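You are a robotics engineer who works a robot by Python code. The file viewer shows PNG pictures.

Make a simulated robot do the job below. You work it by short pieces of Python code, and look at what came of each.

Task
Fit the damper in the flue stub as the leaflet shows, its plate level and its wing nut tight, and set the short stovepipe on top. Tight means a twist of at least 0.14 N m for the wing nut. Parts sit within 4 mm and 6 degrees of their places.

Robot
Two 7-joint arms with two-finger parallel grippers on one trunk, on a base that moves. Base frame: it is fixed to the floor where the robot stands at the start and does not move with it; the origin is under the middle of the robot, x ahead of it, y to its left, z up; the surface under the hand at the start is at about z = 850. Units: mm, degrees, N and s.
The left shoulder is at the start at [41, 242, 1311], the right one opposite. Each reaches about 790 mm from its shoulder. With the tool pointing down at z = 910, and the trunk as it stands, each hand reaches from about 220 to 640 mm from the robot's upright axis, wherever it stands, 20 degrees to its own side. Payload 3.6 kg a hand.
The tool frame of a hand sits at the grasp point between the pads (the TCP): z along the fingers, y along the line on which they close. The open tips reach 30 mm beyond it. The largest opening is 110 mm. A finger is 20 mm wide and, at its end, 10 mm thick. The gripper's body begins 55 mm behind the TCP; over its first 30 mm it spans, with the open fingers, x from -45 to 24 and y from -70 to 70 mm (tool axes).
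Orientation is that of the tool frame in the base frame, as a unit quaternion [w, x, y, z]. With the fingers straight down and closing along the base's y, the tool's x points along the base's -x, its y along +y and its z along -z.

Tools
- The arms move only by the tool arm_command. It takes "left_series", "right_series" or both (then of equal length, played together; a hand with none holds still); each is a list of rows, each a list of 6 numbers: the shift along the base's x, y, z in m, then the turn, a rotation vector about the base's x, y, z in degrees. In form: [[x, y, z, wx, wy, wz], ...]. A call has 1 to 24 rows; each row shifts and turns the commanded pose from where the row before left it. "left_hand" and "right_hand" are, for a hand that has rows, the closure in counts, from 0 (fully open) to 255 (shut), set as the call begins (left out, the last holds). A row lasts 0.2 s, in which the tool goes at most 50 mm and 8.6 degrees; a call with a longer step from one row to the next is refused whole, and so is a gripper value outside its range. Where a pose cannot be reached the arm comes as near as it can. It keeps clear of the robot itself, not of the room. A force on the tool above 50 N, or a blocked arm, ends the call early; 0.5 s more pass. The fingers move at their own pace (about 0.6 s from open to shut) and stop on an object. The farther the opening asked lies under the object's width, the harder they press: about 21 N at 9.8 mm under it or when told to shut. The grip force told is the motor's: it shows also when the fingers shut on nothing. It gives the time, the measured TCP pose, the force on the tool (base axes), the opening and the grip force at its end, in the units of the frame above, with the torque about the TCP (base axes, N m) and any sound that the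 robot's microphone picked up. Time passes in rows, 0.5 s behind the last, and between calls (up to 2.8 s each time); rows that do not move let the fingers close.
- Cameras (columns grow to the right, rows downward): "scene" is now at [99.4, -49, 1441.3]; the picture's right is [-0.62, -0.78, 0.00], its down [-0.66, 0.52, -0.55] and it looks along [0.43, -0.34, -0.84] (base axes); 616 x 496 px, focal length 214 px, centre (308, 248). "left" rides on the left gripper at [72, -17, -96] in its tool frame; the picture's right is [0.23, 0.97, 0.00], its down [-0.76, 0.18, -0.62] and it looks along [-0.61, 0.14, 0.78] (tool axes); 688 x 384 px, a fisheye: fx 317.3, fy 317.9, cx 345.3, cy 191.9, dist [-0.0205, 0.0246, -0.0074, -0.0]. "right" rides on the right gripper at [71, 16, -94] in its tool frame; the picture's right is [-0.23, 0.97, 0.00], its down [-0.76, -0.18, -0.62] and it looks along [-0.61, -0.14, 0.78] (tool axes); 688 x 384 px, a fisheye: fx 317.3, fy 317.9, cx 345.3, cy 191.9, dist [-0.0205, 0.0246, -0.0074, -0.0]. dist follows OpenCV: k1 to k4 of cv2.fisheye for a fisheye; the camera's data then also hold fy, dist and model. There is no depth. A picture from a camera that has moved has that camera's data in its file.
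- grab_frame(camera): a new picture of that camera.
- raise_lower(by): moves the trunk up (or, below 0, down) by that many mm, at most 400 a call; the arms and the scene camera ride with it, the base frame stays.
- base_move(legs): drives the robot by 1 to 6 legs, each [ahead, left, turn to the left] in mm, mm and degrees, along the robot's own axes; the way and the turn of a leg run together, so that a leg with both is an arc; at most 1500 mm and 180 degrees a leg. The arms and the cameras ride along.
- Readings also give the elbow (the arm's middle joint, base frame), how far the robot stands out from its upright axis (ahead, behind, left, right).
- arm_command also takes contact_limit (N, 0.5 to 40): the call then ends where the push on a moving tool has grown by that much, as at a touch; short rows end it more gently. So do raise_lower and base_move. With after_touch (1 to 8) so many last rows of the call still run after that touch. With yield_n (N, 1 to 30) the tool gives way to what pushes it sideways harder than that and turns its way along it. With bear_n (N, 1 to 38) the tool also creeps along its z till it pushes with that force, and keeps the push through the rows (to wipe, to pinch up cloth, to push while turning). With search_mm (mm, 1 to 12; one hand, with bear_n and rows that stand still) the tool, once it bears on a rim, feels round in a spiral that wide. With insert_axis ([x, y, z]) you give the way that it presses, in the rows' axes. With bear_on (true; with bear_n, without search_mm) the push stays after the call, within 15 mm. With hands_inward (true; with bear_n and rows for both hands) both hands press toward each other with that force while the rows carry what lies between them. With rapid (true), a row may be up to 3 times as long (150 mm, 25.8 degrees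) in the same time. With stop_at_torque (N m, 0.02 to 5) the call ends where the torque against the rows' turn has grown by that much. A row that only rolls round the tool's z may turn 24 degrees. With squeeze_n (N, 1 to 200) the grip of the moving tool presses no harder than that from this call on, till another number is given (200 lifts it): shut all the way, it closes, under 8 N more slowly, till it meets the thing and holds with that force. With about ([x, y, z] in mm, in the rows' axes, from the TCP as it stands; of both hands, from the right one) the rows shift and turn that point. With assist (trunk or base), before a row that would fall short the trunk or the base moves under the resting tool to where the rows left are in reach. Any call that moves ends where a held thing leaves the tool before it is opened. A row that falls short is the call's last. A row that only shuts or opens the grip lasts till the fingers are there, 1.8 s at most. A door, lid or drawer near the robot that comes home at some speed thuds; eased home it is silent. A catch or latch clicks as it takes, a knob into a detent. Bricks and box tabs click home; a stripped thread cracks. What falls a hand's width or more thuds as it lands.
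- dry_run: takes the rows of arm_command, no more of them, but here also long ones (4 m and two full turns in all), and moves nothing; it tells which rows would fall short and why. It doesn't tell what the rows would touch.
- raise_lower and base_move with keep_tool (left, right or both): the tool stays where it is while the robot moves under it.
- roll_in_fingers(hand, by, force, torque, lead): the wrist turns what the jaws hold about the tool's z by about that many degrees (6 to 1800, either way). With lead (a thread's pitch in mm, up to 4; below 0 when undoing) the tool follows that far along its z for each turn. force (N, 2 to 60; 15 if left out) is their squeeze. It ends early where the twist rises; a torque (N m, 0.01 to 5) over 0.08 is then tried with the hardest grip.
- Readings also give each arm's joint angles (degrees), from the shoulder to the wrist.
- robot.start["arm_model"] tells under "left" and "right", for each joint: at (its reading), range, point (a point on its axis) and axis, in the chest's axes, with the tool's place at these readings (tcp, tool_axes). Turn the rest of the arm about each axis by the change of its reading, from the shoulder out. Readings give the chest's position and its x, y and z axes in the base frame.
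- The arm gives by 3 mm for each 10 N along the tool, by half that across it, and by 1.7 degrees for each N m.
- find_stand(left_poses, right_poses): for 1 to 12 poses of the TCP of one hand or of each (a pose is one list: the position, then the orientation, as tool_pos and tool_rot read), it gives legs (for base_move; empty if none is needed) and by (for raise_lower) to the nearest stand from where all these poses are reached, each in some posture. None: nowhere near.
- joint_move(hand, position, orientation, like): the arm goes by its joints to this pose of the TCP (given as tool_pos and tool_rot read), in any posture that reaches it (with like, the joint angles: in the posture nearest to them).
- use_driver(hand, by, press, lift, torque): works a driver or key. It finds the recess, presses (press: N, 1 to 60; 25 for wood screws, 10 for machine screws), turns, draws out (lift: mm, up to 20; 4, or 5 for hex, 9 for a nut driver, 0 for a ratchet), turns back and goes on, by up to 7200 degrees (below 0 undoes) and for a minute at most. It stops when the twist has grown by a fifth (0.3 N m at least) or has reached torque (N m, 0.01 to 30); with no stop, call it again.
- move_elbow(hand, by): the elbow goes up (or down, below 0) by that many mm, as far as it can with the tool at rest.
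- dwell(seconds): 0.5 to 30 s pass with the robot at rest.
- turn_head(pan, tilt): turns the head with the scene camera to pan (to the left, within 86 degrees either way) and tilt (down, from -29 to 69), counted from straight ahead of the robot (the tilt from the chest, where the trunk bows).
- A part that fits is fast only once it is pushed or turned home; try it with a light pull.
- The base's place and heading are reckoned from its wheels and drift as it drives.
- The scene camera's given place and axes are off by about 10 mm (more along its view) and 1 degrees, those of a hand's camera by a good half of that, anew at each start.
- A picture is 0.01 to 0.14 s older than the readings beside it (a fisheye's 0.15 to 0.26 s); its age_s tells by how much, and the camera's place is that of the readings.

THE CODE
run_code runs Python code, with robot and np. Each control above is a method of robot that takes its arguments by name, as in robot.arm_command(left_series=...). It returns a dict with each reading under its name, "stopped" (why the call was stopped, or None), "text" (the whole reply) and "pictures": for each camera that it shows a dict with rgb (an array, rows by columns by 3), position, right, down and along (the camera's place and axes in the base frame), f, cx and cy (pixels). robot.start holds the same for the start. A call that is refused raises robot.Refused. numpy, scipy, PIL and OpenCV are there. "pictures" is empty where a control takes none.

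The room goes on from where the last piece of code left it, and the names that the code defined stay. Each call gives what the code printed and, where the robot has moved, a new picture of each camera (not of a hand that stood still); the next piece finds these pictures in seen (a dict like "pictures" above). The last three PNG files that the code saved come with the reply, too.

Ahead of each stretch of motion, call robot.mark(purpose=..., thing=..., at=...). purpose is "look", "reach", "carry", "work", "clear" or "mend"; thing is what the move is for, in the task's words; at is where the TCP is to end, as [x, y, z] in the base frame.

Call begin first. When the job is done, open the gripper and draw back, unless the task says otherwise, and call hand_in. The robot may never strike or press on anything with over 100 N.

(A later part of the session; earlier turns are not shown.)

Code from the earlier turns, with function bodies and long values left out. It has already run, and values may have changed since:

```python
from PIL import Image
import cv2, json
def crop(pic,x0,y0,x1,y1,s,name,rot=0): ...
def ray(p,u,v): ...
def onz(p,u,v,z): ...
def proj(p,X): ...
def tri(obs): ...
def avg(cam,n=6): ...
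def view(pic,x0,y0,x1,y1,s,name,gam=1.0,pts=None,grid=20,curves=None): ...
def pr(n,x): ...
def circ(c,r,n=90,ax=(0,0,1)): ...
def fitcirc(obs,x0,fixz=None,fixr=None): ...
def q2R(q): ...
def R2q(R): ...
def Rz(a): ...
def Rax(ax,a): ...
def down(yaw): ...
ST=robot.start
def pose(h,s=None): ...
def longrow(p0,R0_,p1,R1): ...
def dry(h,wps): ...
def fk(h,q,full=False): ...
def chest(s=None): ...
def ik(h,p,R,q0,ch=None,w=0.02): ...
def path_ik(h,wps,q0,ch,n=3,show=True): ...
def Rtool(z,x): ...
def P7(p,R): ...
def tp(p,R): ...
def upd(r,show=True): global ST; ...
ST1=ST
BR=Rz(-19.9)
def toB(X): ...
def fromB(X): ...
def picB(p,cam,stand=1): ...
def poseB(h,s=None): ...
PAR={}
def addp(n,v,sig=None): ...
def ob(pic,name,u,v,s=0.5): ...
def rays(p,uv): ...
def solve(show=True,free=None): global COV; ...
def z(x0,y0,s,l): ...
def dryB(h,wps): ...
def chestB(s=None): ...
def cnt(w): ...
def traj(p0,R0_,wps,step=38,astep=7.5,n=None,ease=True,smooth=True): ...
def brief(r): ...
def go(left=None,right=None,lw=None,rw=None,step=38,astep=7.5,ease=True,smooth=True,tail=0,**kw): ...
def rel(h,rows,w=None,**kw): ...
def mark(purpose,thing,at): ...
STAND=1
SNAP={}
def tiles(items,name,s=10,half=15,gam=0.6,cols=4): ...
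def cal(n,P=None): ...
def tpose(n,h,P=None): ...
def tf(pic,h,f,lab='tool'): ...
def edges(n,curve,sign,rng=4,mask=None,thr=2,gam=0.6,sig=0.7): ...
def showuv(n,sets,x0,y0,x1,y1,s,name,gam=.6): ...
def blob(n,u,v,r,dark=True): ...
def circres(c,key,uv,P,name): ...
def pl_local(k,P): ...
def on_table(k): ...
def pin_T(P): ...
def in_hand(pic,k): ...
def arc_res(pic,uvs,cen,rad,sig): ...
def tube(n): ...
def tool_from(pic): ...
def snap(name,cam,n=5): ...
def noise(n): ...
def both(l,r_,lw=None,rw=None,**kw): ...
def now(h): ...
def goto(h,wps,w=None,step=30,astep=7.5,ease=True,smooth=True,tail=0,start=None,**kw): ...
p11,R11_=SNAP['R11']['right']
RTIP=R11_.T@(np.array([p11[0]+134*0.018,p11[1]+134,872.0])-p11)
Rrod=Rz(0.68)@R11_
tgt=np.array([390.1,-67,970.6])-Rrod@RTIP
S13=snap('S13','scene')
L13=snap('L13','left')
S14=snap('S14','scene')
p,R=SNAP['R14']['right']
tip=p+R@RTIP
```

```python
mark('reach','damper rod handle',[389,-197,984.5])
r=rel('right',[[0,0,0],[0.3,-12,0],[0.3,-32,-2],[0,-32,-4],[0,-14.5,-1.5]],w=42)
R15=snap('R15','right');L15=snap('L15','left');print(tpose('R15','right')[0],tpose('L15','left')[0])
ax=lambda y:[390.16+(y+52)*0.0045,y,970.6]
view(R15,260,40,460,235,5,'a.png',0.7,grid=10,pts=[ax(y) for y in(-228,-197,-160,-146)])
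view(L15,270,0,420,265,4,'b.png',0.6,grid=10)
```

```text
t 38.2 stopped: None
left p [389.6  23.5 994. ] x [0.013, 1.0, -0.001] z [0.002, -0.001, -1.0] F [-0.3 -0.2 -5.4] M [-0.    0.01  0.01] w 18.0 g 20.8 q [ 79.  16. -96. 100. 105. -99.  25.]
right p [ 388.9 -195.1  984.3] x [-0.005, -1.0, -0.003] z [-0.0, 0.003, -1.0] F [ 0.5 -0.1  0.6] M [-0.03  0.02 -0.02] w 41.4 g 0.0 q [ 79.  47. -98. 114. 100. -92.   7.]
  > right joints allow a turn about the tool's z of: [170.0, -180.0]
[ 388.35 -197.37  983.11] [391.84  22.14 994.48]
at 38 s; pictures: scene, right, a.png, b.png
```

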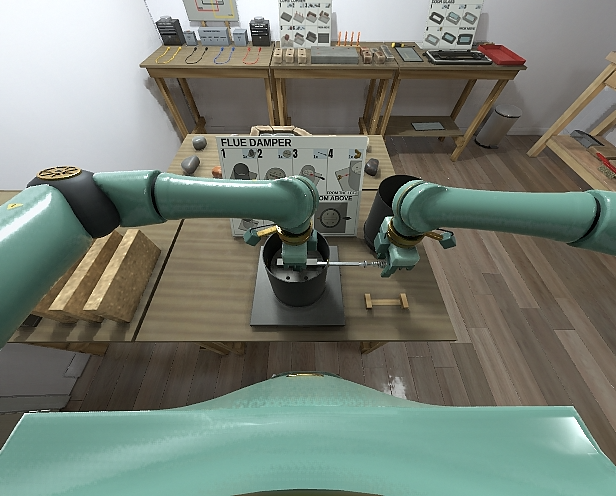

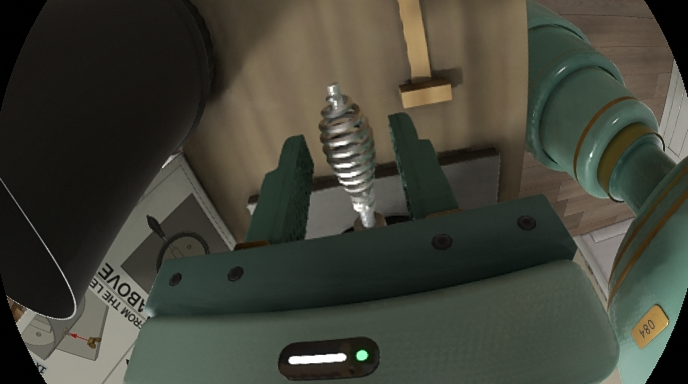

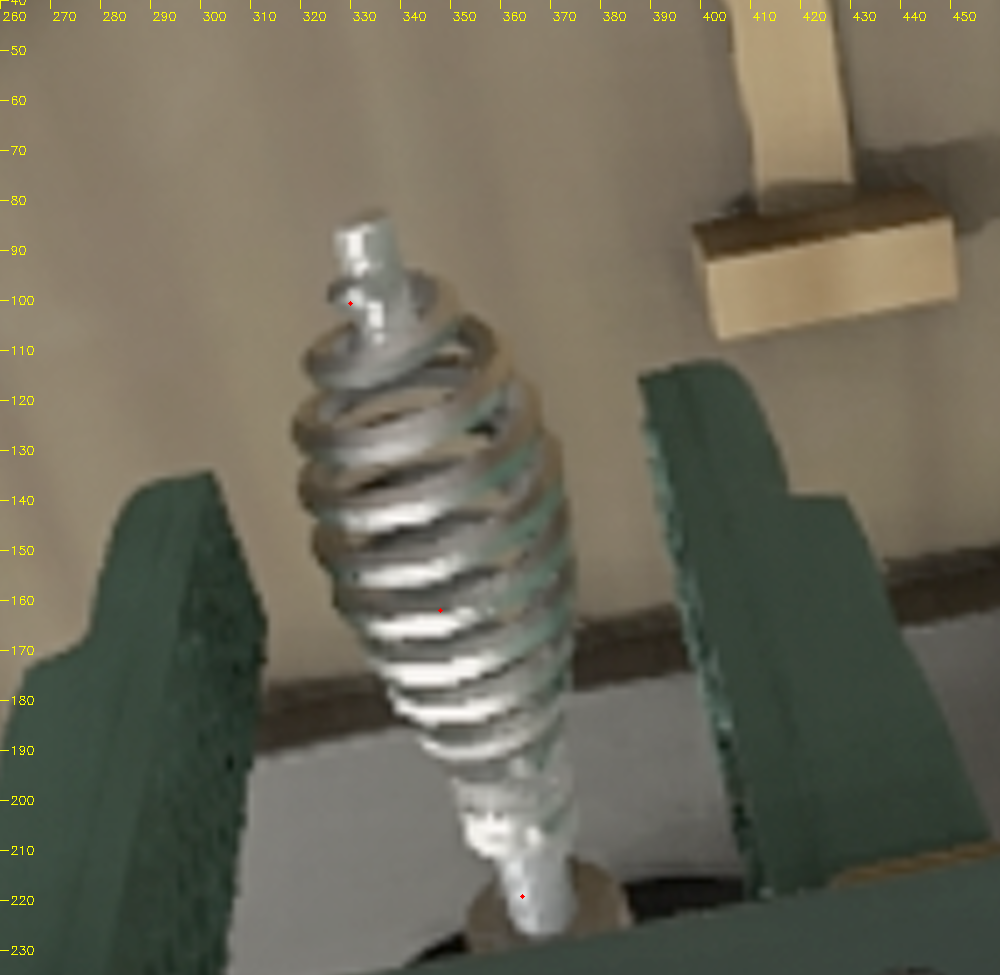

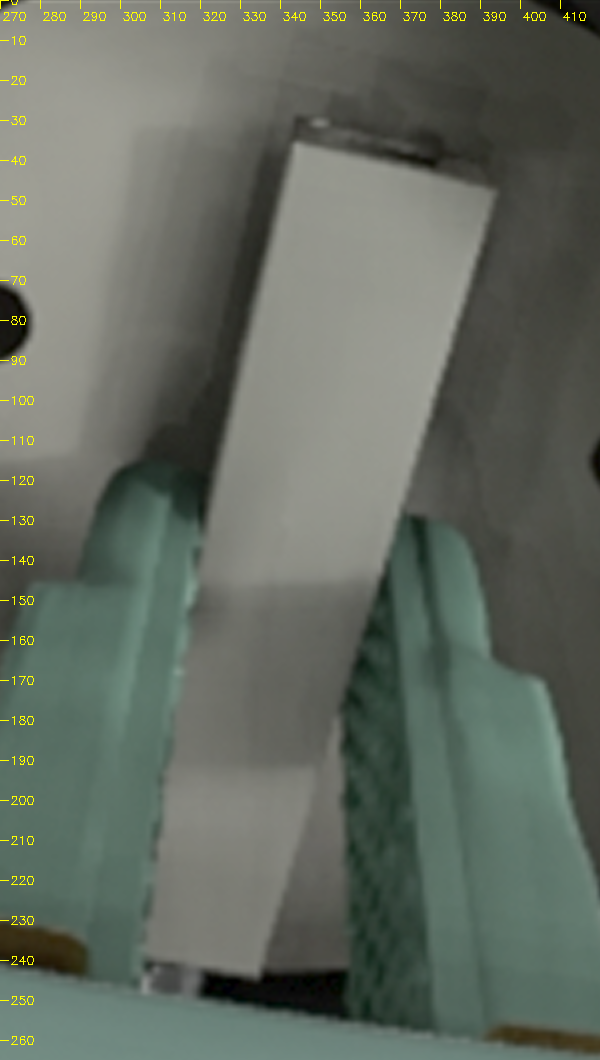

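```python
r=rel('right',[[0,-4,0]])
r=rel('right',[[0,0,0]],w=0)
mark('work','damper rod home through the far bush',[389.5,-110,985])
r=rel('right',[[0.2,4,0.8]]+[[0.04,5,0]]*18,contact_limit=7)
R16=snap('R16','right');S16=snap('S16','scene');L16=snap('L16','left');print(tpose('R16','right')[0],tpose('L16','left')[0])
view(S16,245,215,395,300,9,'a.png',0.7,grid=10)
view(R16,260,40,460,235,5,'b.png',0.7,grid=10)
view(L16,270,0,420,265,4,'c.png',0.6,grid=10)
```

```text
t 39.0 stopped: None
left p [389.7  23.5 994. ] x [0.013, 1.0, -0.001] z [0.002, -0.001, -1.0] F [ 0.5 -0.8 -5.3] M [0.   0.02 0.  ] w 18.0 g 21.2 q [ 79.  16. -96. 100. 105. -99.  25.]
right p [ 388.6 -200.5  983.9] x [-0.008, -1.0, 0.0] z [0.0, 0.0, -1.0] F [-0.1 -0.1  0.5] M [-0.01 -0.    0.01] w 41.4 g 0.0 q [ 79.  48. -98. 114. 100. -92.   7.]
  > right joints allow a turn about the tool's z of: [170.0, -180.0]
t 39.6 stopped: None
left p [389.6  23.5 994. ] x [0.013, 1.0, -0.001] z [0.002, -0.001, -1.0] F [-0.3 -0.5 -4.9] M [ 0.    0.05 -0.01] w 18.0 g 20.9 q [ 79.  16. -96. 100. 105. -99.  25.]
right p [ 390.1 -200.9  983.7] x [-0.008, -1.0, 0.0] z [0.0, 0.0, -1.0] F [ 0.1 -0.1 -0.7] M [-0.    0.01  0.02] w 23.1 g 20.7 q [ 79.  48. -98. 114. 100. -92.   6.]
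  > right joints allow a turn about the tool's z of: [170.0, -180.0]
t 43.6 stopped: stopped in row 18 (right hand): the force on the tool changed by as much as was asked; the commanded pose now lies on the row's line, as far along as the tool got
left p [390.   23.5 994. ] x [0.013, 1.0, 0.002] z [0.001, 0.002, -1.0] F [-1.2 -0.1 -4.2] M [ 0.06 -0.03  0.02] w 18.0 g 21.0 q [ 79.  16. -96.  99. 105. -99.  25.]
right p [ 387.6 -123.5  986.3] x [-0.008, -1.0, 0.0] z [0.0, 0.0, -1.0] F [ 0.5 -0.5  3. ] M [-0.02 -0.02 -0.02] w 23.1 g 20.7 q [ 80.  35. -99. 111. 102. -94.  17.]
  > right joints allow a turn about the tool's z of: [160.0, -190.0]
  > stopped in row 18 (right hand): the force on the tool changed by as much as was asked; the commanded pose now lies on the row's line, as far along as the tool got
[ 388.7  -122.98  986.18] [392.24  22.13 994.55]
at 44 s; pictures: scene, right, a.png, b.png, c.png
```

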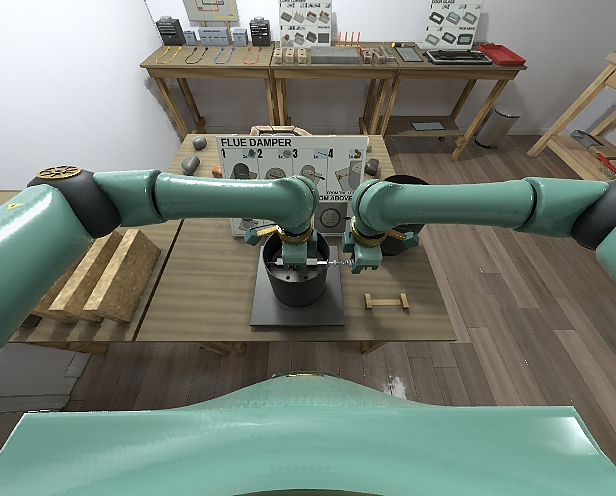

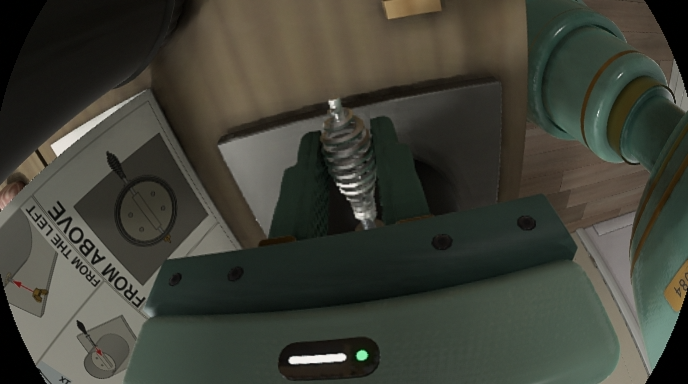

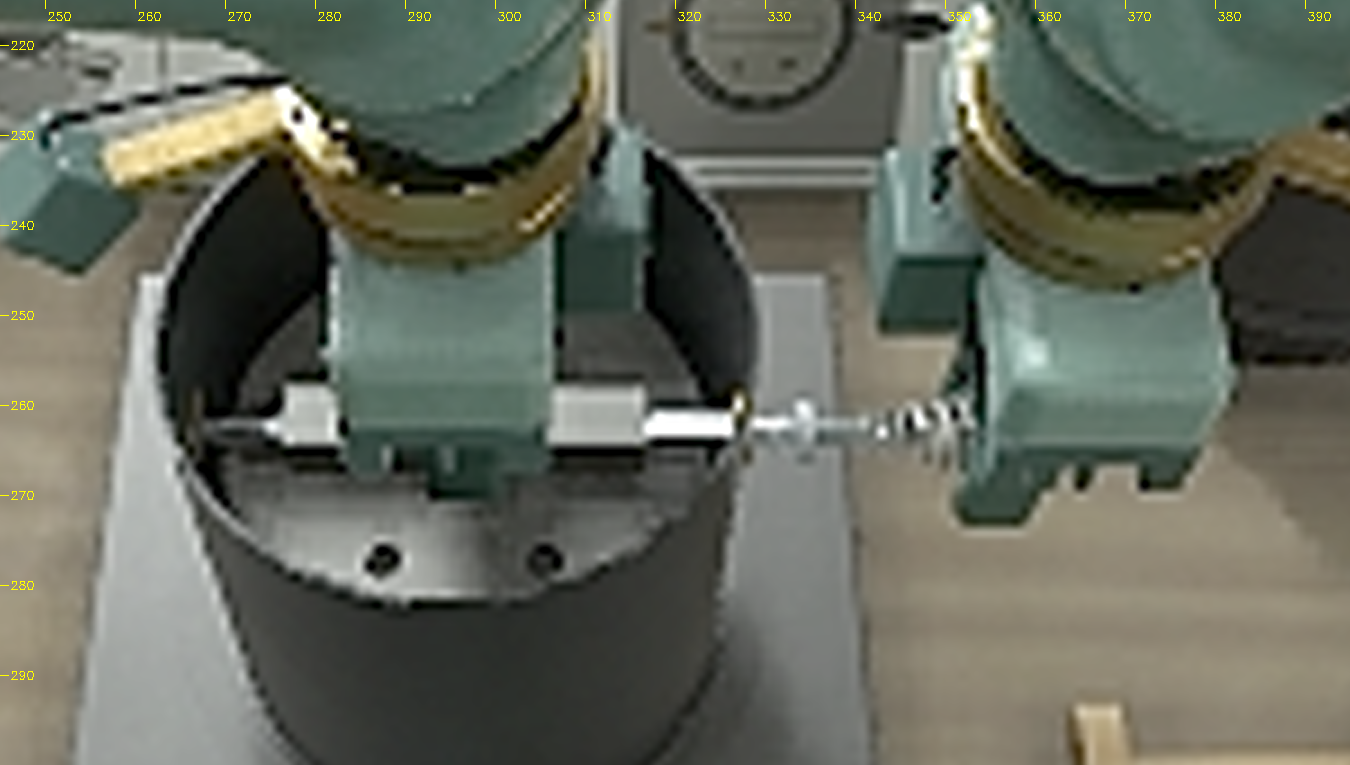

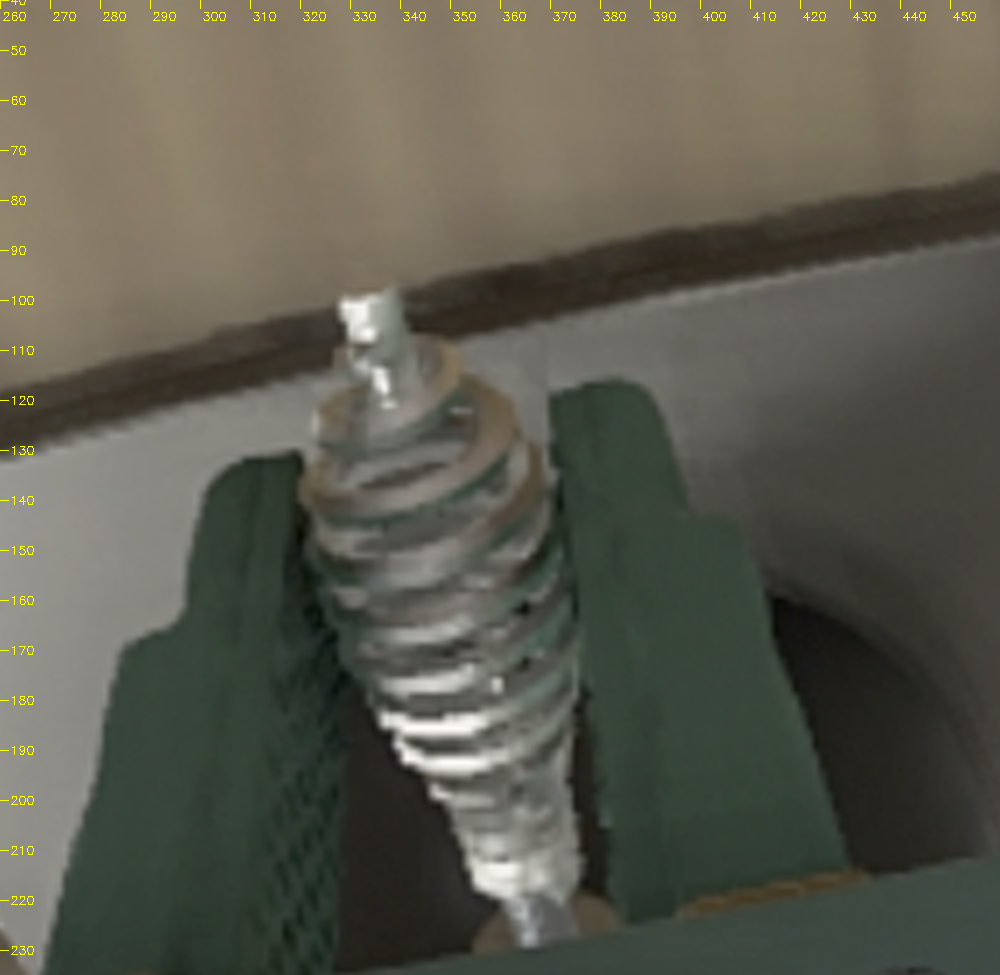

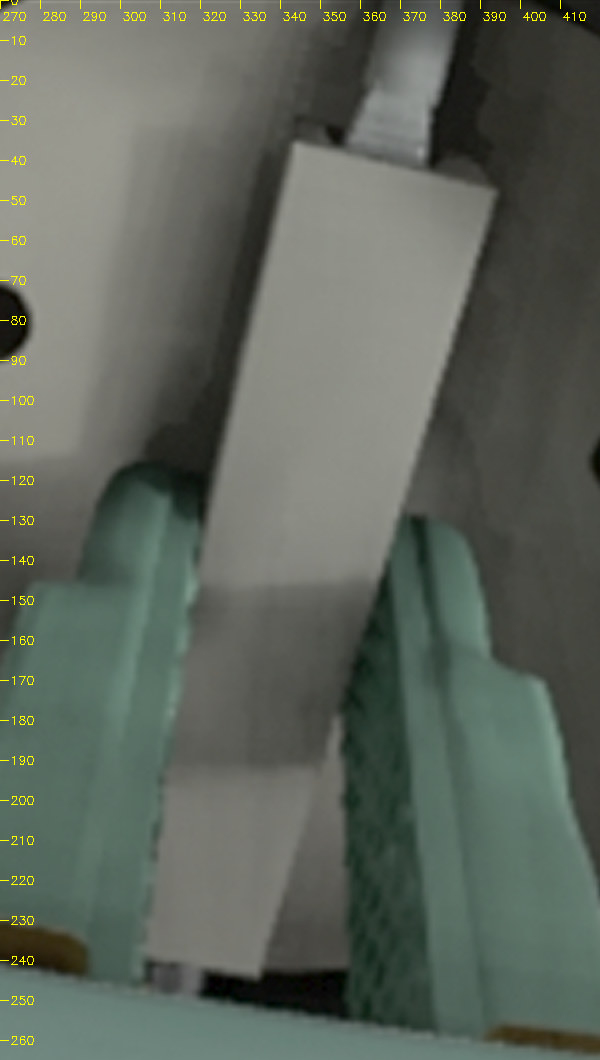

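```python
r=rel('right',[[0.8,0,2.0]]+[[0,2,0]]*9,contact_limit=10)
R17=snap('R17','right');S17=snap('S17','scene');L17=snap('L17','left');print(tpose('R17','right')[0],tpose('L17','left')[0])
view(S17,245,215,395,300,9,'a.png',0.7,grid=10)
view(R17,260,40,460,235,5,'b.png',0.7,grid=10)
view(L17,270,0,420,265,4,'c.png',0.6,grid=10)
```

```text
t 46.3 stopped: stopped in row 10 (right hand): the force on the tool changed by as much as was asked; the commanded pose now lies on the row's line, as far along as the tool got
left p [390.6  21.1 994.2] x [0.013, 1.0, 0.002] z [0.001, 0.002, -1.0] F [-0.8  0.4 -6.4] M [0.02 0.02 0.  ] w 18.0 g 21.0 q [ 79.  16. -96. 100. 105. -99.  25.]
right p [ 390.4 -110.1  988.1] x [-0.004, -1.0, 0.008] z [-0.003, -0.008, -1.0] F [-2.  -4.8  1.3] M [-0.14 -0.01  0.04] w 22.9 g 21.0 q [ 80.  32. -99. 109. 103. -95.  18.]
  > right joints allow a turn about the tool's z of: [160.0, -190.0]
  > stopped in row 10 (right hand): the force on the tool changed by as much as was asked; the commanded pose now lies on the row's line, as far along as the tool got
[ 390.49 -111.56  987.1 ] [392.31  23.43 994.81]
at 46 s; pictures: scene, right, a.png, b.png, c.png
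```

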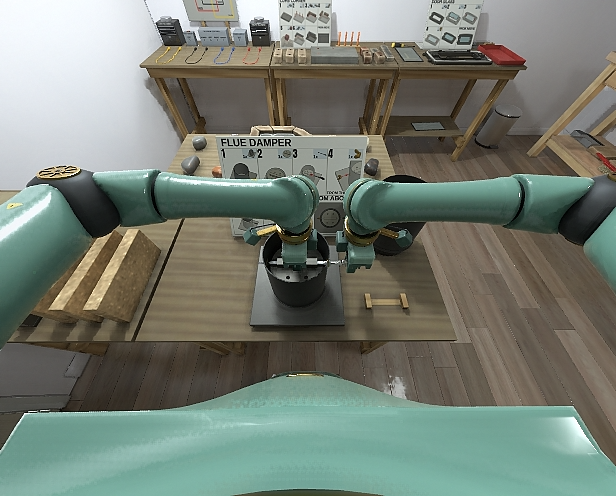

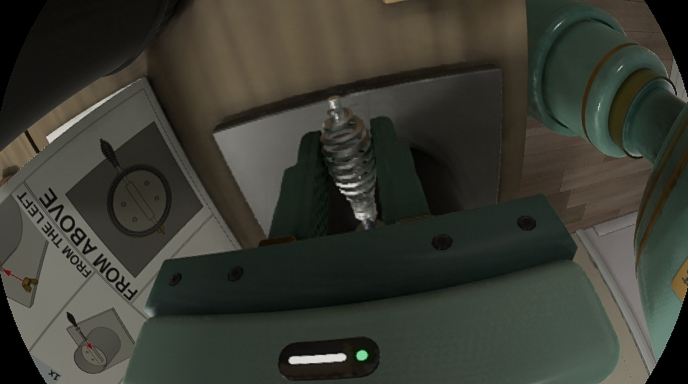

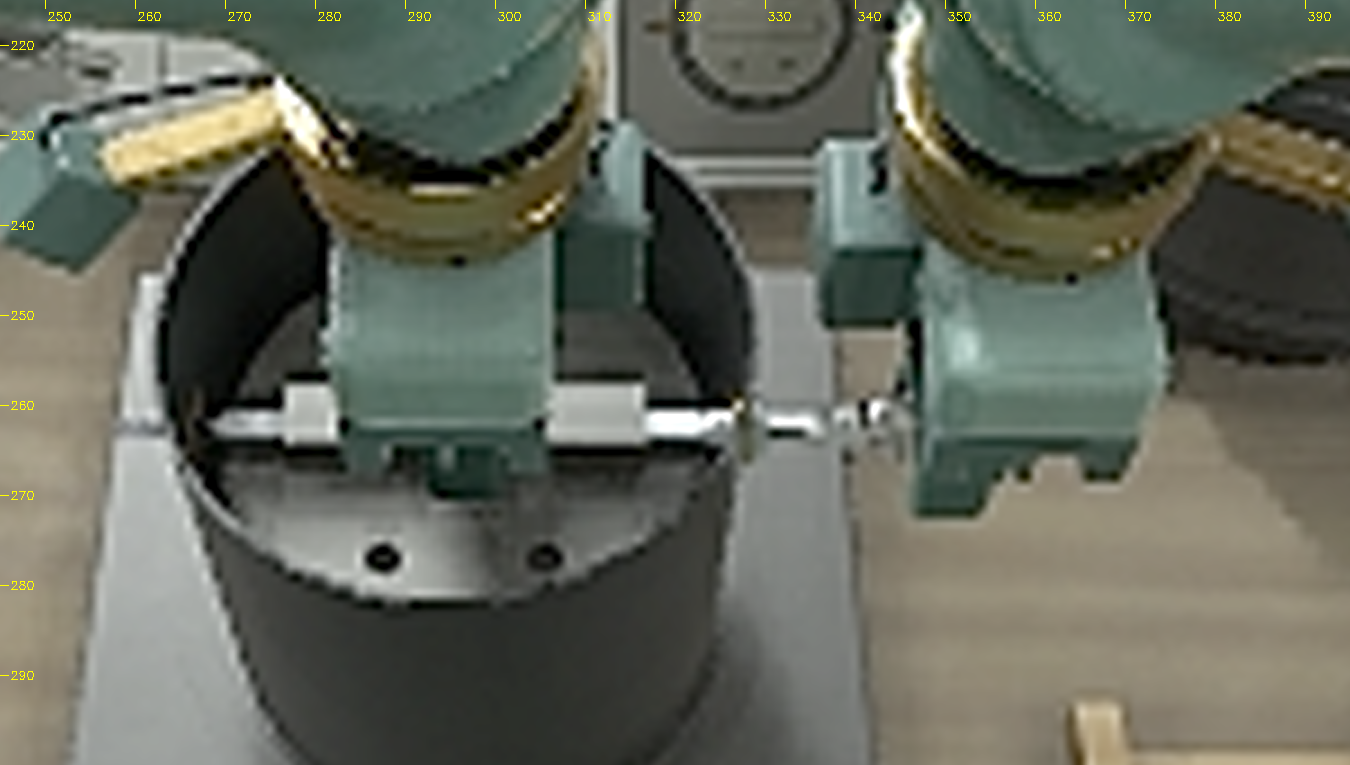

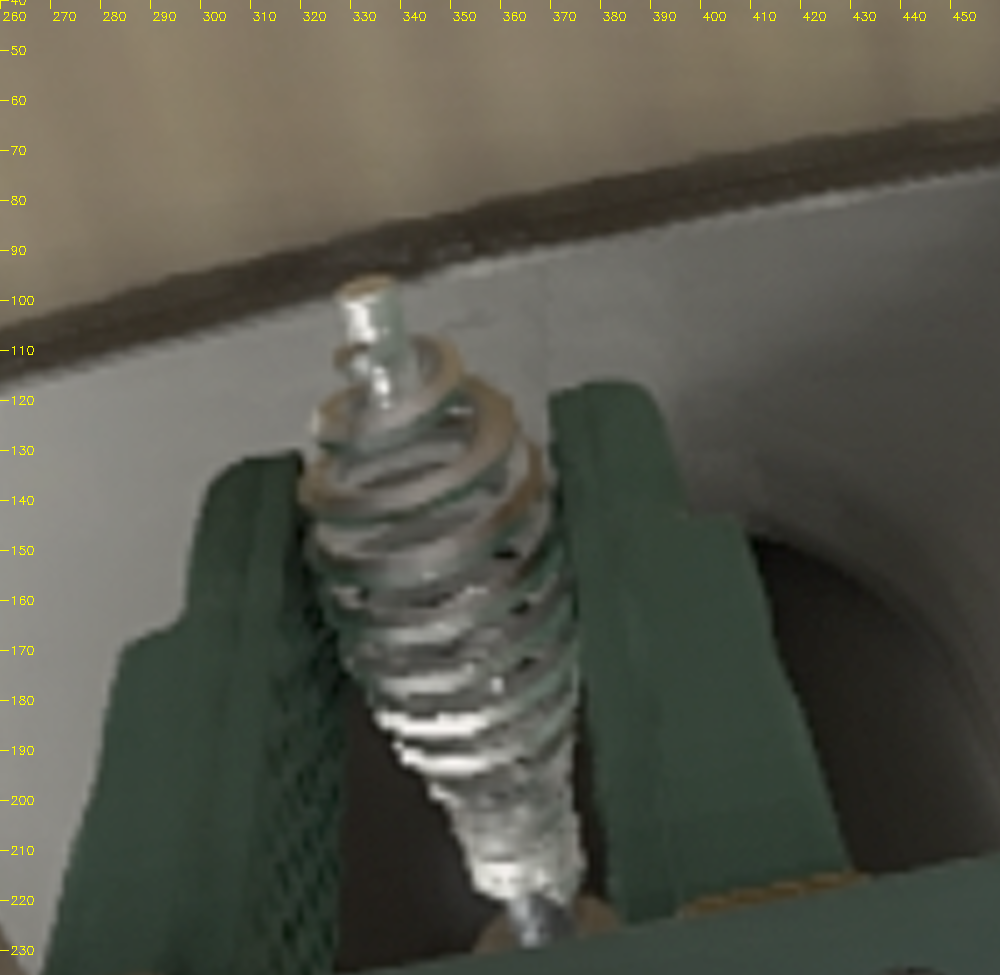

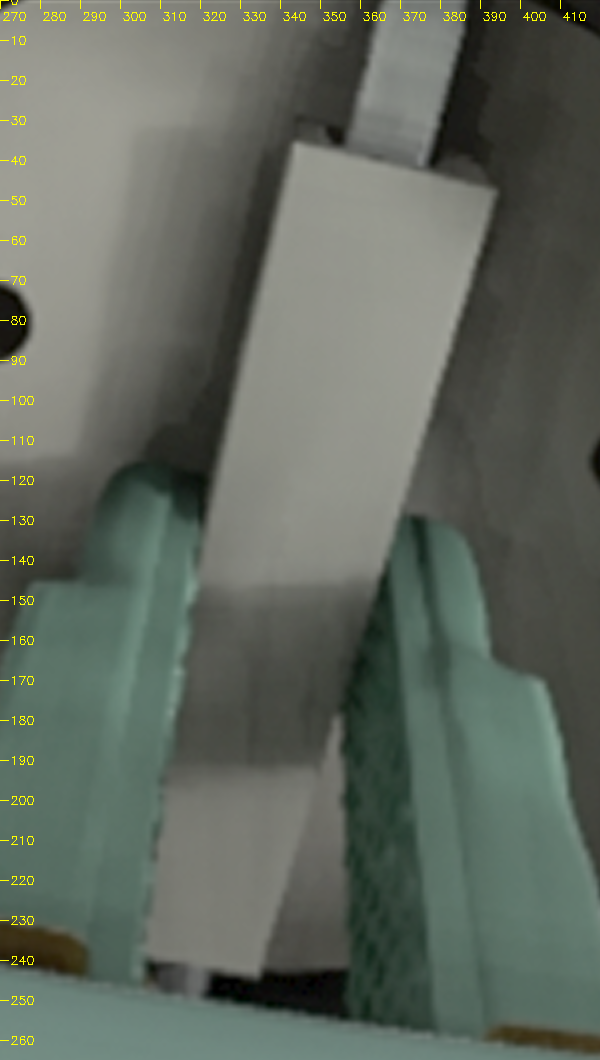

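```python
c=cal('S17');print('tip',onz(c,258.3,262.4,970.6))
view(S17,195,180,235,215,20,'a.png',0.8,grid=5)
NUT=onz(cal('S1'),215,199.3,857);print(NUT,tri([(cal('S1'),215,199.3),(cal('L0'),282,243.5)]))
print([onz(cal('S1'),*a,872) for a in[(214,193.7),(212.8,198.5)]])
for yaw in(0,-90):
    r=dryB('left',[([390,23,1090],down(-90)),([520,330,1050],down(yaw)),([NUT[0],NUT[1],886],down(yaw))])
Rt=Rax([0,1,0],-35)@down(0)
r=dryB('left',[([390,23,1090],down(-90)),([520,330,1050],down(0)),([NUT[0],NUT[1],886],Rt)])
def fs(L,R=None):
    a=dict(left_poses=[P7(fromB(p),BR@Q) for p,Q in L])
    if R:a['right_poses']=[P7(fromB(p),BR@Q) for p,Q in R]
    print(robot.find_stand(**a)['text'].replace('\n',' '))
for yaw in(0,-90):
    fs([([NUT[0],NUT[1],886],down(yaw)),([NUT[0],NUT[1],950],down(yaw))])
    fs([([NUT[0],NUT[1],886],down(yaw)),([NUT[0],NUT[1],950],down(yaw))],[([390,-111,987],down(90))])
```

```text
tip [391.19 117.94 970.6 ]
[729.79 342.68 857.  ] (array([732.81, 344.58, 853.14]), [array([0. , 0.2]), array([-0.1,  0.4])])
[array([743.87, 344.35, 872.  ]), array([718.41, 342.95, 872.  ])]
left left hand would fall short: row 3 (row 3: the arm is stretched; short by 140.0 mm and 0.0 degrees; the last pose is in reach with the trunk moved by -300.0 mm; with assist the robot looks for a place from which the rows are in reach)
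left left hand would fall short: row 3 (row 3: the arm is stretched; short by 141.0 mm and 0.0 degrees; the last pose is in reach with the trunk moved by -300.0 mm; with assist the robot looks for a place from which the rows are in reach)
left left hand would fall short: row 3 (row 3: the arm is stretched; short by 58.0 mm and 8.0 degrees; the last pose is in reach with the trunk moved by -200.0 mm; with assist the robot looks for a place from which the rows are in reach)
legs: [[75.0, 150.0, 0.0], [0.0, 0.0, -30.0]] by: -100.0
legs: [[75.0, 150.0, 0.0], [0.0, 0.0, -30.0]] by: -100.0
legs: [[75.0, 150.0, 0.0], [0.0, 0.0, -30.0]] by: -100.0
legs: [[75.0, 150.0, 0.0], [0.0, 0.0, -30.0]] by: -100.0
at 46 s; pictures: scene, a.png
```

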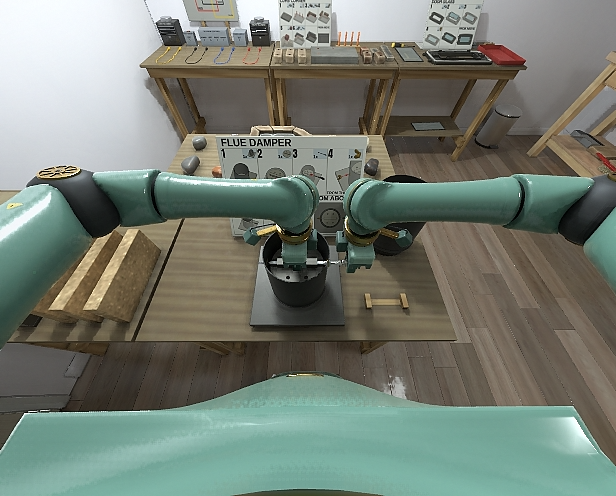

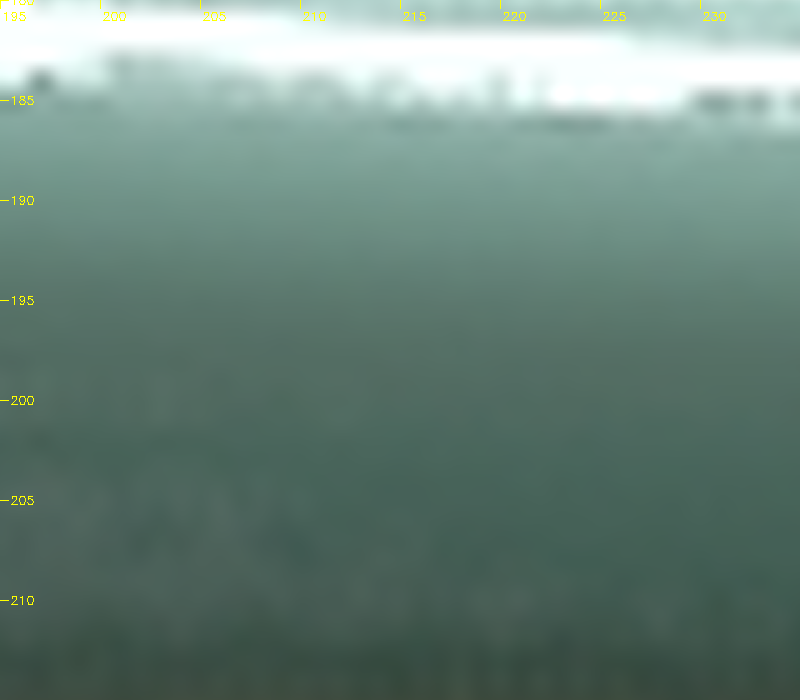

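```python
def rectify(c,along,up,f,W,H,name,gam=.7,curves=None):
    along=np.array(along,float);along/=np.linalg.norm(along);right=np.cross(along,up);right/=np.linalg.norm(right);dn=np.cross(along,right)
    u,v=np.meshgrid(np.arange(W)-W/2,np.arange(H)-H/2);D=along+u[...,None]*right/f+v[...,None]*dn/f
    uv=proj(c,c['position']+D.reshape(-1,3)*100).reshape(H,W,2).astype(np.float32)
    a=((c['rgb']/255.)**gam*255).astype(np.uint8);im=cv2.remap(a,uv[...,0],uv[...,1],cv2.INTER_CUBIC)
    q=dict(position=c['position'],right=right,down=dn,along=along,f=f,cx=W/2,cy=H/2,rgb=im)
    if curves:
        for k,cu in enumerate(curves):
            for x,y in proj(q,cu):
                if abs(x)<1e4 and abs(y)<1e4: cv2.circle(im,(int(x),int(y)),1,[(255,0,0),(0,255,0),(0,128,255),(255,255,0)][k%4],-1)
    if name: Image.fromarray(im).save(name)
    return q
axis=[[0,0,zz] for zz in range(0,1400,50)]
cs=[axis,circ([0,0,850],150),circ([0,0,0],300),[[232,y,850] for y in range(-380,430,20)]]
rectify(cal('R2'),[-.6,.45,-.65],[0,0,1],450,900,900,'a.png',curves=cs)
rectify(cal('R5'),[-.65,.45,-.6],[0,0,1],450,900,900,'b.png',curves=cs)
view(cal('S1'),0,300,616,496,2.2,'c.png',0.6,curves=[circ([0,0,0],300),circ([0,0,0],400)])
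for n,a in dict(leg1=(215,352),leg2=(238,352),leg3=(366,352),leg4=(85,350)).items(): print(n,[np.round(onz(cal('S1'),*a,zz)) for zz in(0,400,750)])
```

```text
leg1 [array([317., 550.,   0.]), array([264., 398., 400.]), array([218., 265., 750.])]
leg2 [array([315., 411.,   0.]), array([263., 297., 400.]), array([217., 198., 750.])]
leg3 [array([ 308., -369.,    0.]), array([ 258., -265.,  400.]), array([ 214., -175.,  750.])]
leg4 [array([ 335., 1337.,    0.]), array([277., 966., 400.]), array([226., 642., 750.])]
at 46 s; pictures: a.png, b.png, c.png
```

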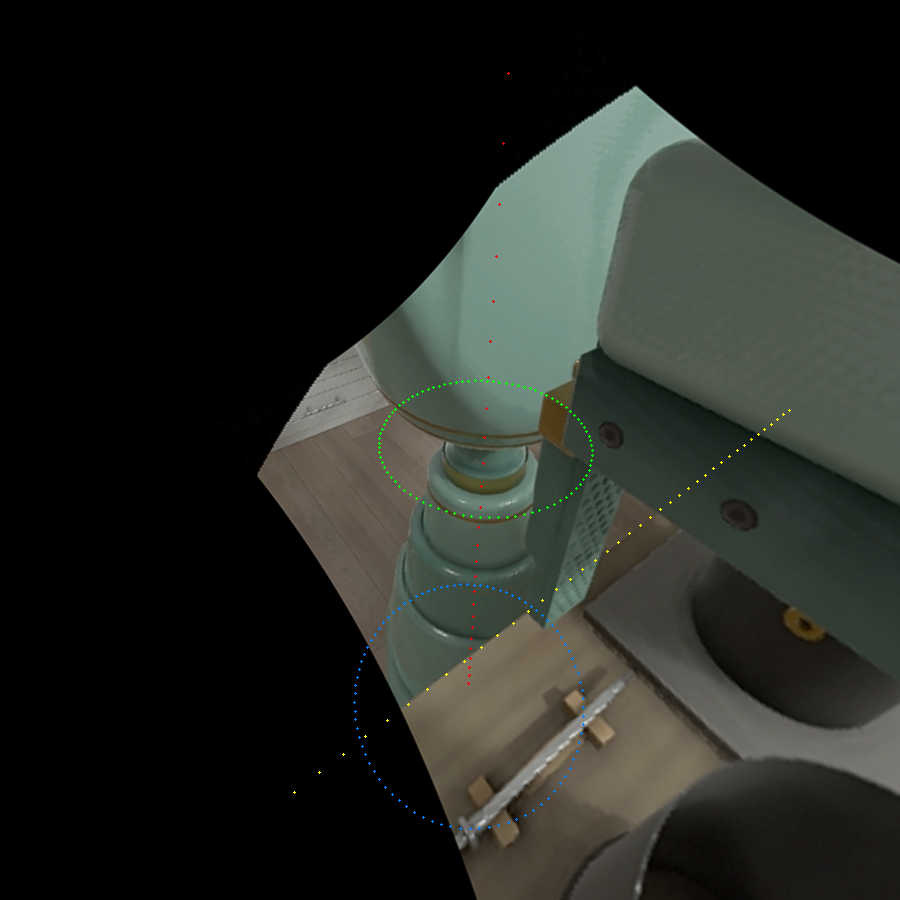

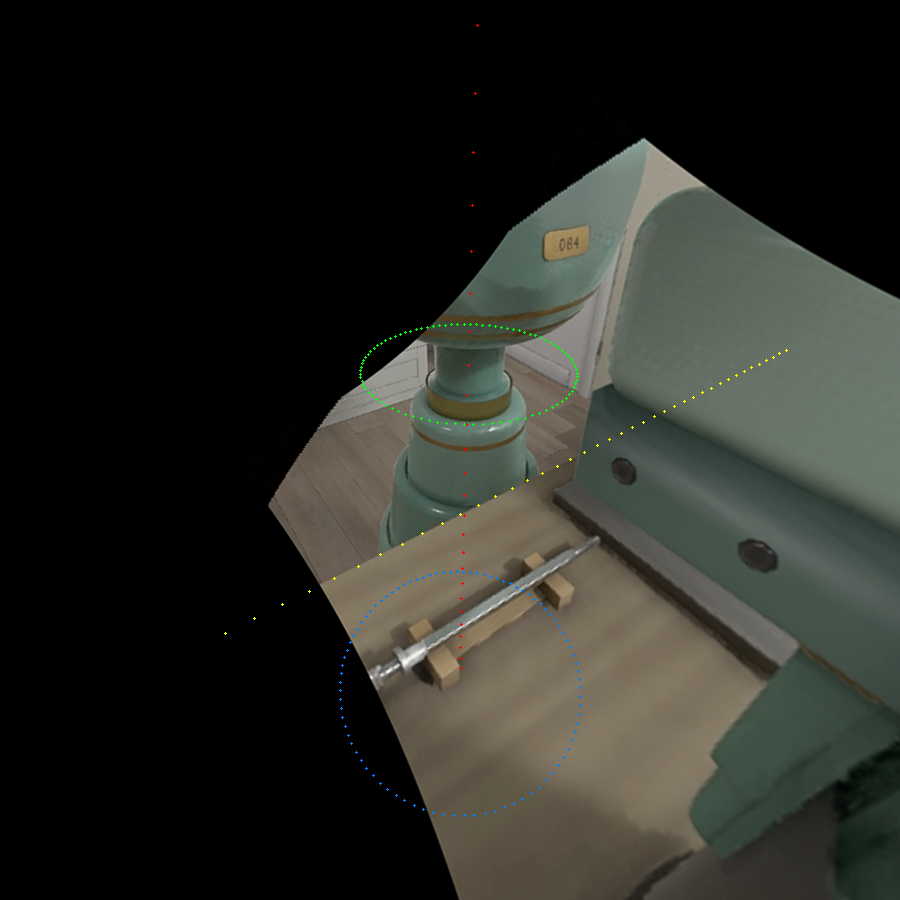

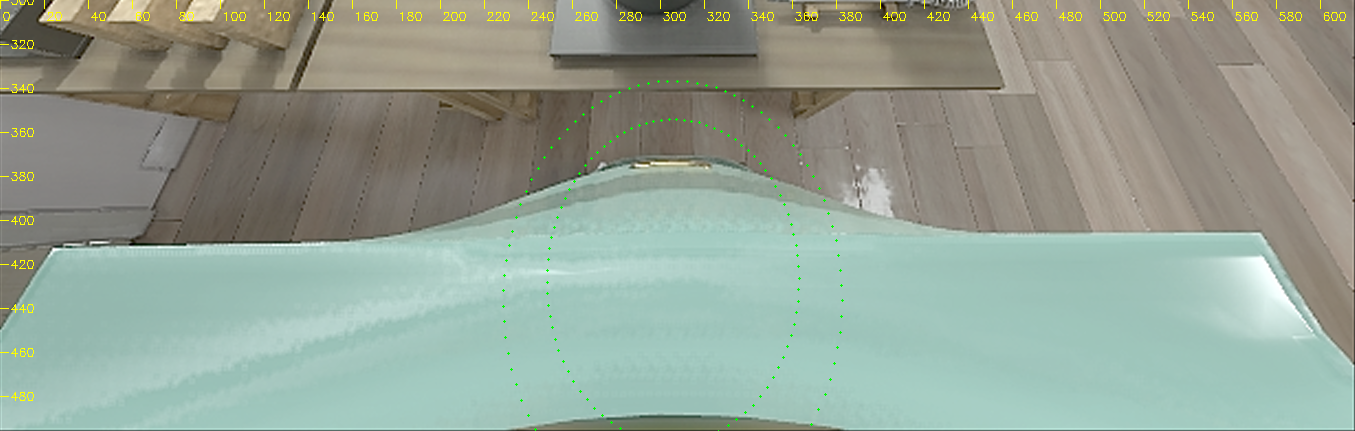

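```python
print('leaflet TL',tri([(cal('S1'),216,137),(cal('S0'),186.5,150)]))
mark('clear','damper plate',[391,40,1100])
r=rel('left',[[0,0,0],[0,0,12],[0,0,30],[0,3,35],[0,14,28]],w=40)
L18=snap('L18','left');S18=snap('S18','scene');print(tpose('L18','left')[0])
view(L18,190,0,510,250,4,'a.png',0.6,curves=[circ(PAR['stub'][:3],PAR['stub'][3])],pts=[[390.4+a,22.7+b,962] for a in(-35.9,35.9) for b in(-21.9,21.9)])
```

```text
leaflet TL (array([ 701.67,  243.21, 1116.09]), [array([-0.2, -0.7]), array([0.3, 0.8])])
t 48.1 stopped: None
left p [ 390.3   40.  1097.7] x [0.013, 1.0, 0.002] z [0.001, 0.002, -1.0] F [ 0.6 -0.7  0.2] M [-0.03 -0.03  0.  ] w 39.7 g 0.1 q [  93.   20.  -93.  106.  122. -105.   29.]
right p [ 390.1 -110.2  988.1] x [-0.005, -1.0, 0.0] z [-0.003, -0.0, -1.0] F [ 1.6 -3.6  1.9] M [-0.08 -0.02  0.02] w 22.9 g 21.1 q [ 80.  32. -99. 109. 102. -94.  18.]
  > left joints allow a turn about the tool's z of: [230.0, -190.0]
[ 391.62   39.11 1098.95]
at 48 s; pictures: scene, left, a.png
```

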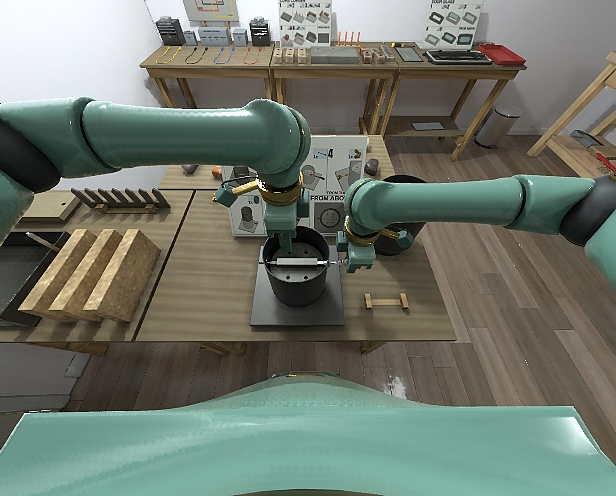

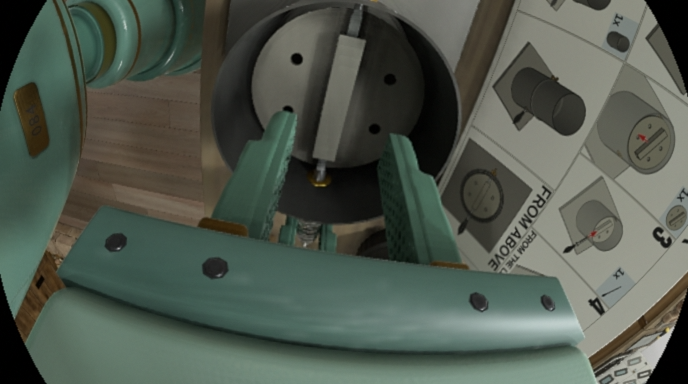

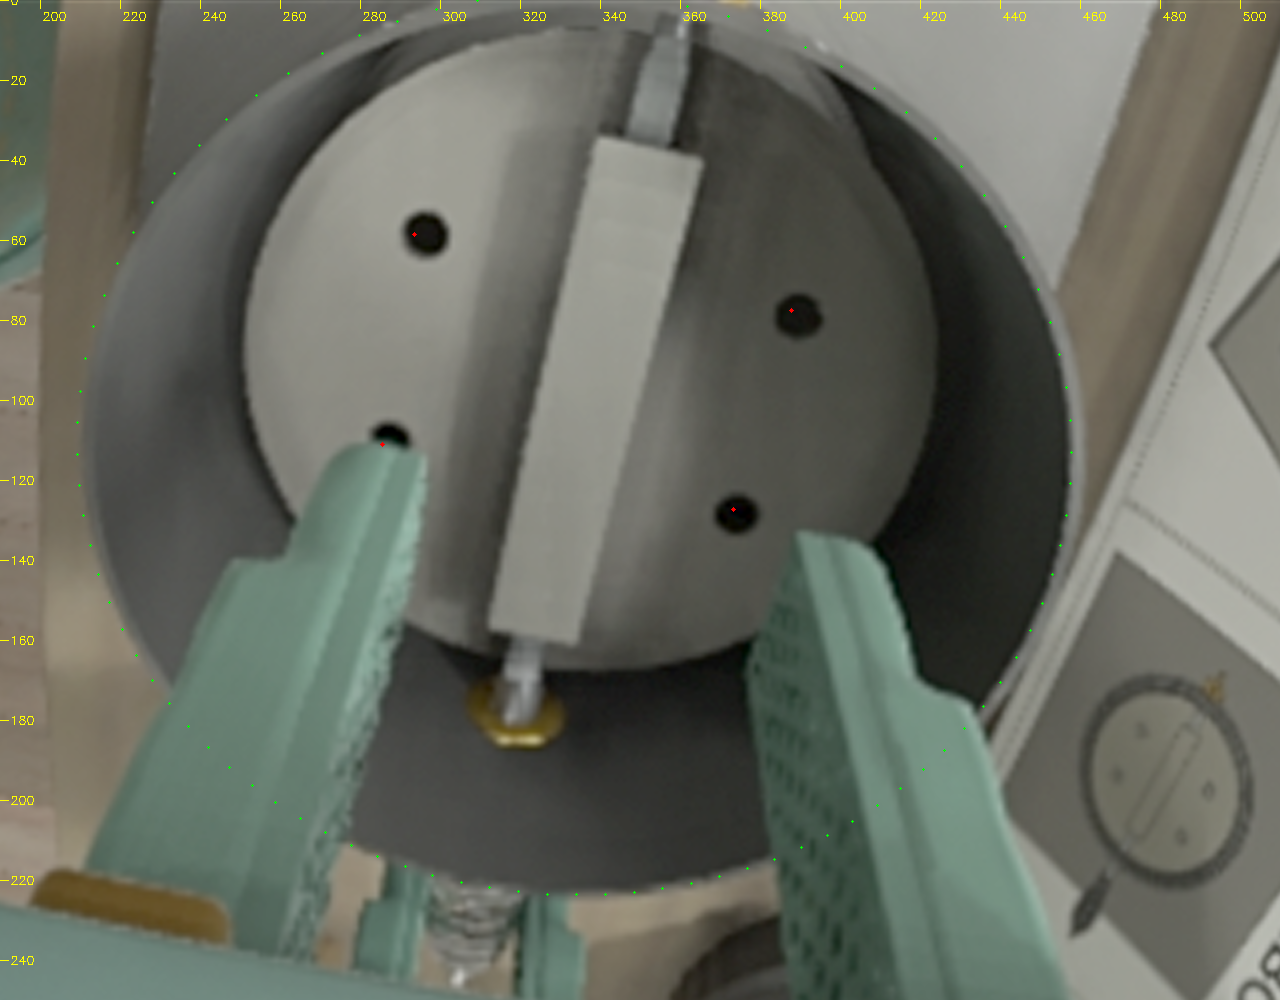

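```python
def ch_at(x,y,a):
    p,R=chestB(ST1);return Rz(a)@p+[x,y,0],Rz(a)@R
Ry=lambda a:Rax([0,1,0],a)
SCR=Rtool([0,-1,0],[0,0,1])   # tool along -y, camera up
print('bricks',tri([(cal('S1'),138,229),(cal('S0'),123.5,272)]))
for st_ in[(70,100,-30),(70,100,-25),(0,0,0)]:
    ch=ch_at(*st_);print(st_)
    q=np.array([80,60,-90,90,110,-95,100.])
    if st_[0]:
        q=path_ik('left',[([704,358,1075],down(0)),([731,344,950],down(0)),([731,344,886],down(0))],q,ch)
    q=path_ik('left',[([500,330,1050],down(0)),([390,200,1000],Rax([1,0,0],-45)@down(0)),([390,150,970],Ry(-90)@SCR),([390,150,970],SCR),([390,150,970],Ry(89)@SCR)],q,ch,n=4)
    path_ik('right',[([390,-110,988],down(90)),([477,-272,1030],down(90)),([313,23,1175],down(90)),([390,-54,1175],down(180-1e-3))],ST['right_joint angles'],ch)
```

```text
bricks (array([502.86, 469.28, 960.38]), [array([0. , 0.8]), array([-0.3, -0.9])])
(70, 100, -30)
   left [ 704  358 1075] [  74.   78.  -75.   85.  119. -104.   69.] err 0.0 margin 45 elbow [ 457.  507. 1288.]
   left [731 344 950] [ 55.  64. -66.  67. 106. -88.  57.] err 0.0 margin 58 elbow [ 479.  460. 1223.]
   left [731 344 886] [ 46.  56. -56.  56.  98. -84.  49.] err 0.0 margin 54 elbow [ 476.  433. 1180.]
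   left [ 500  330 1050] [ 38. 102. -57. 135. 104. -80.  91.] err 0.0 margin 9 elbow [ 376.  566. 1353.]
   left [ 390  200 1000] [ 35.  95. -88. 144.  31. -14. 110.] err 1.5 margin 0 elbow [ 387.  563. 1311.]
   left [390 150 970] [-35.  44.  -9. 113. -43.  49. 128.] err 72.9 margin 31 elbow [ 234.  537. 1115.]
   left [390 150 970] [  38.   71. -108.  113.   32.   59.  150.] err 0.0 margin 22 elbow [ 427.  509. 1202.]
   left [390 150 970] [  57.   52. -147.  121.   57.   98.  172.] err 81.9 margin 0 elbow [ 476.  422. 1170.]
   right [ 390 -110  988] [  74.   18.  -92.  102.  103. -104.   -3.] err 0.0 margin 41 elbow [ 202. -328. 1209.]
   right [ 477 -272 1030] [  79.   21.  -83.   72.  110. -106.  -36.] err 0.0 margin 44 elbow [ 198. -346. 1239.]
   right [ 313   23 1175] [109.   2. -91. 117. 134. -99.  25.] err 0.0 margin 25 elbow [ 257. -259. 1397.]
   right [ 390  -54 1175] [ 103.   10.  -90.  105.  134. -108.  -81.] err 0.0 margin 30 elbow [ 240. -302. 1364.]
(70, 100, -25)
   left [ 704  358 1075] [  77.   69.  -76.   80.  118. -106.   69.] err 0.0 margin 46 elbow [ 453.  502. 1279.]
   left [731 344 950] [ 60.  55. -66.  60. 103. -92.  55.] err 0.0 margin 58 elbow [ 471.  450. 1210.]
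   left [731 344 886] [ 52.  47. -58.  48.  95. -86.  47.] err 0.0 margin 46 elbow [ 468.  419. 1172.]
   left [ 500  330 1050] [ 47.  91. -60. 132. 107. -93.  95.] err 0.0 margin 12 elbow [ 366.  578. 1306.]
   left [ 390  200 1000] [ 28.  89. -75. 142.  56. -20.  90.] err 0.0 margin 2 elbow [ 362.  579. 1286.]
   left [390 150 970] [ 20.  69. -82. 111.  18.  48.  79.] err 0.0 margin 33 elbow [ 370.  541. 1178.]
   left [390 150 970] [  48.   67. -117.  111.   32.   57.  154.] err 0.0 margin 18 elbow [ 414.  516. 1199.]
   left [390 150 970] [  62.   51. -147.  125.   68.   88.  172.] err 88.6 margin 0 elbow [ 460.  445. 1182.]
   right [ 390 -110  988] [  74.   24.  -92.  106.  102. -103.    1.] err 0.0 margin 38 elbow [ 218. -340. 1210.]
   right [ 477 -272 1030] [  79.   29.  -83.   79.  111. -105.  -32.] err 0.0 margin 52 elbow [ 204. -365. 1241.]
   right [ 313   23 1175] [110.   6. -92. 121. 134. -97.  28.] err 0.0 margin 23 elbow [ 277. -262. 1402.]
   right [ 390  -54 1175] [ 104.   16.  -91.  109.  134. -107.  -78.] err 0.0 margin 30 elbow [ 257. -311. 1369.]
(0, 0, 0)
   left [ 500  330 1050] [  78.   52.  -81.   88.  114. -105.   69.] err 0.0 margin 50 elbow [ 250.  474. 1260.]
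   left [ 390  200 1000] [ 35.  58. -49. 108. 119. -71.  48.] err 0.0 margin 36 elbow [ 154.  499. 1165.]
   left [390 150 970] [  10.   13.    1.   80.  140. -114.   35.] err 0.0 margin 24 elbow [ 105.  317. 1013.]
   left [390 150 970] [  10.   15.   -1.   80.  141. -111.  123.] err 0.0 margin 23 elbow [ 104.  326. 1015.]
   left [390 150 970] [ 21.  44. -47.  85. 164. -68. 172.] err 19.2 margin 0 elbow [ 133.  448. 1089.]
   right [ 390 -110  988] [  73.   33.  -91.  109.  102. -102.   19.] err 0.0 margin 35 elbow [ 301. -383. 1215.]
   right [ 477 -272 1030] [  77.   50.  -83.   95.  111. -103.  -12.] err 0.0 margin 49 elbow [ 256. -456. 1250.]
   right [ 313   23 1175] [ 108.   10.  -93.  113.  134. -102.   43.] err 0.0 margin 30 elbow [ 344. -264. 1386.]
   right [ 390  -54 1175] [ 104.   24.  -92.  109.  134. -108.  -61.] err 0.0 margin 30 elbow [ 333. -338. 1365.]
at 48 s; pictures: none, as the robot has not moved
```

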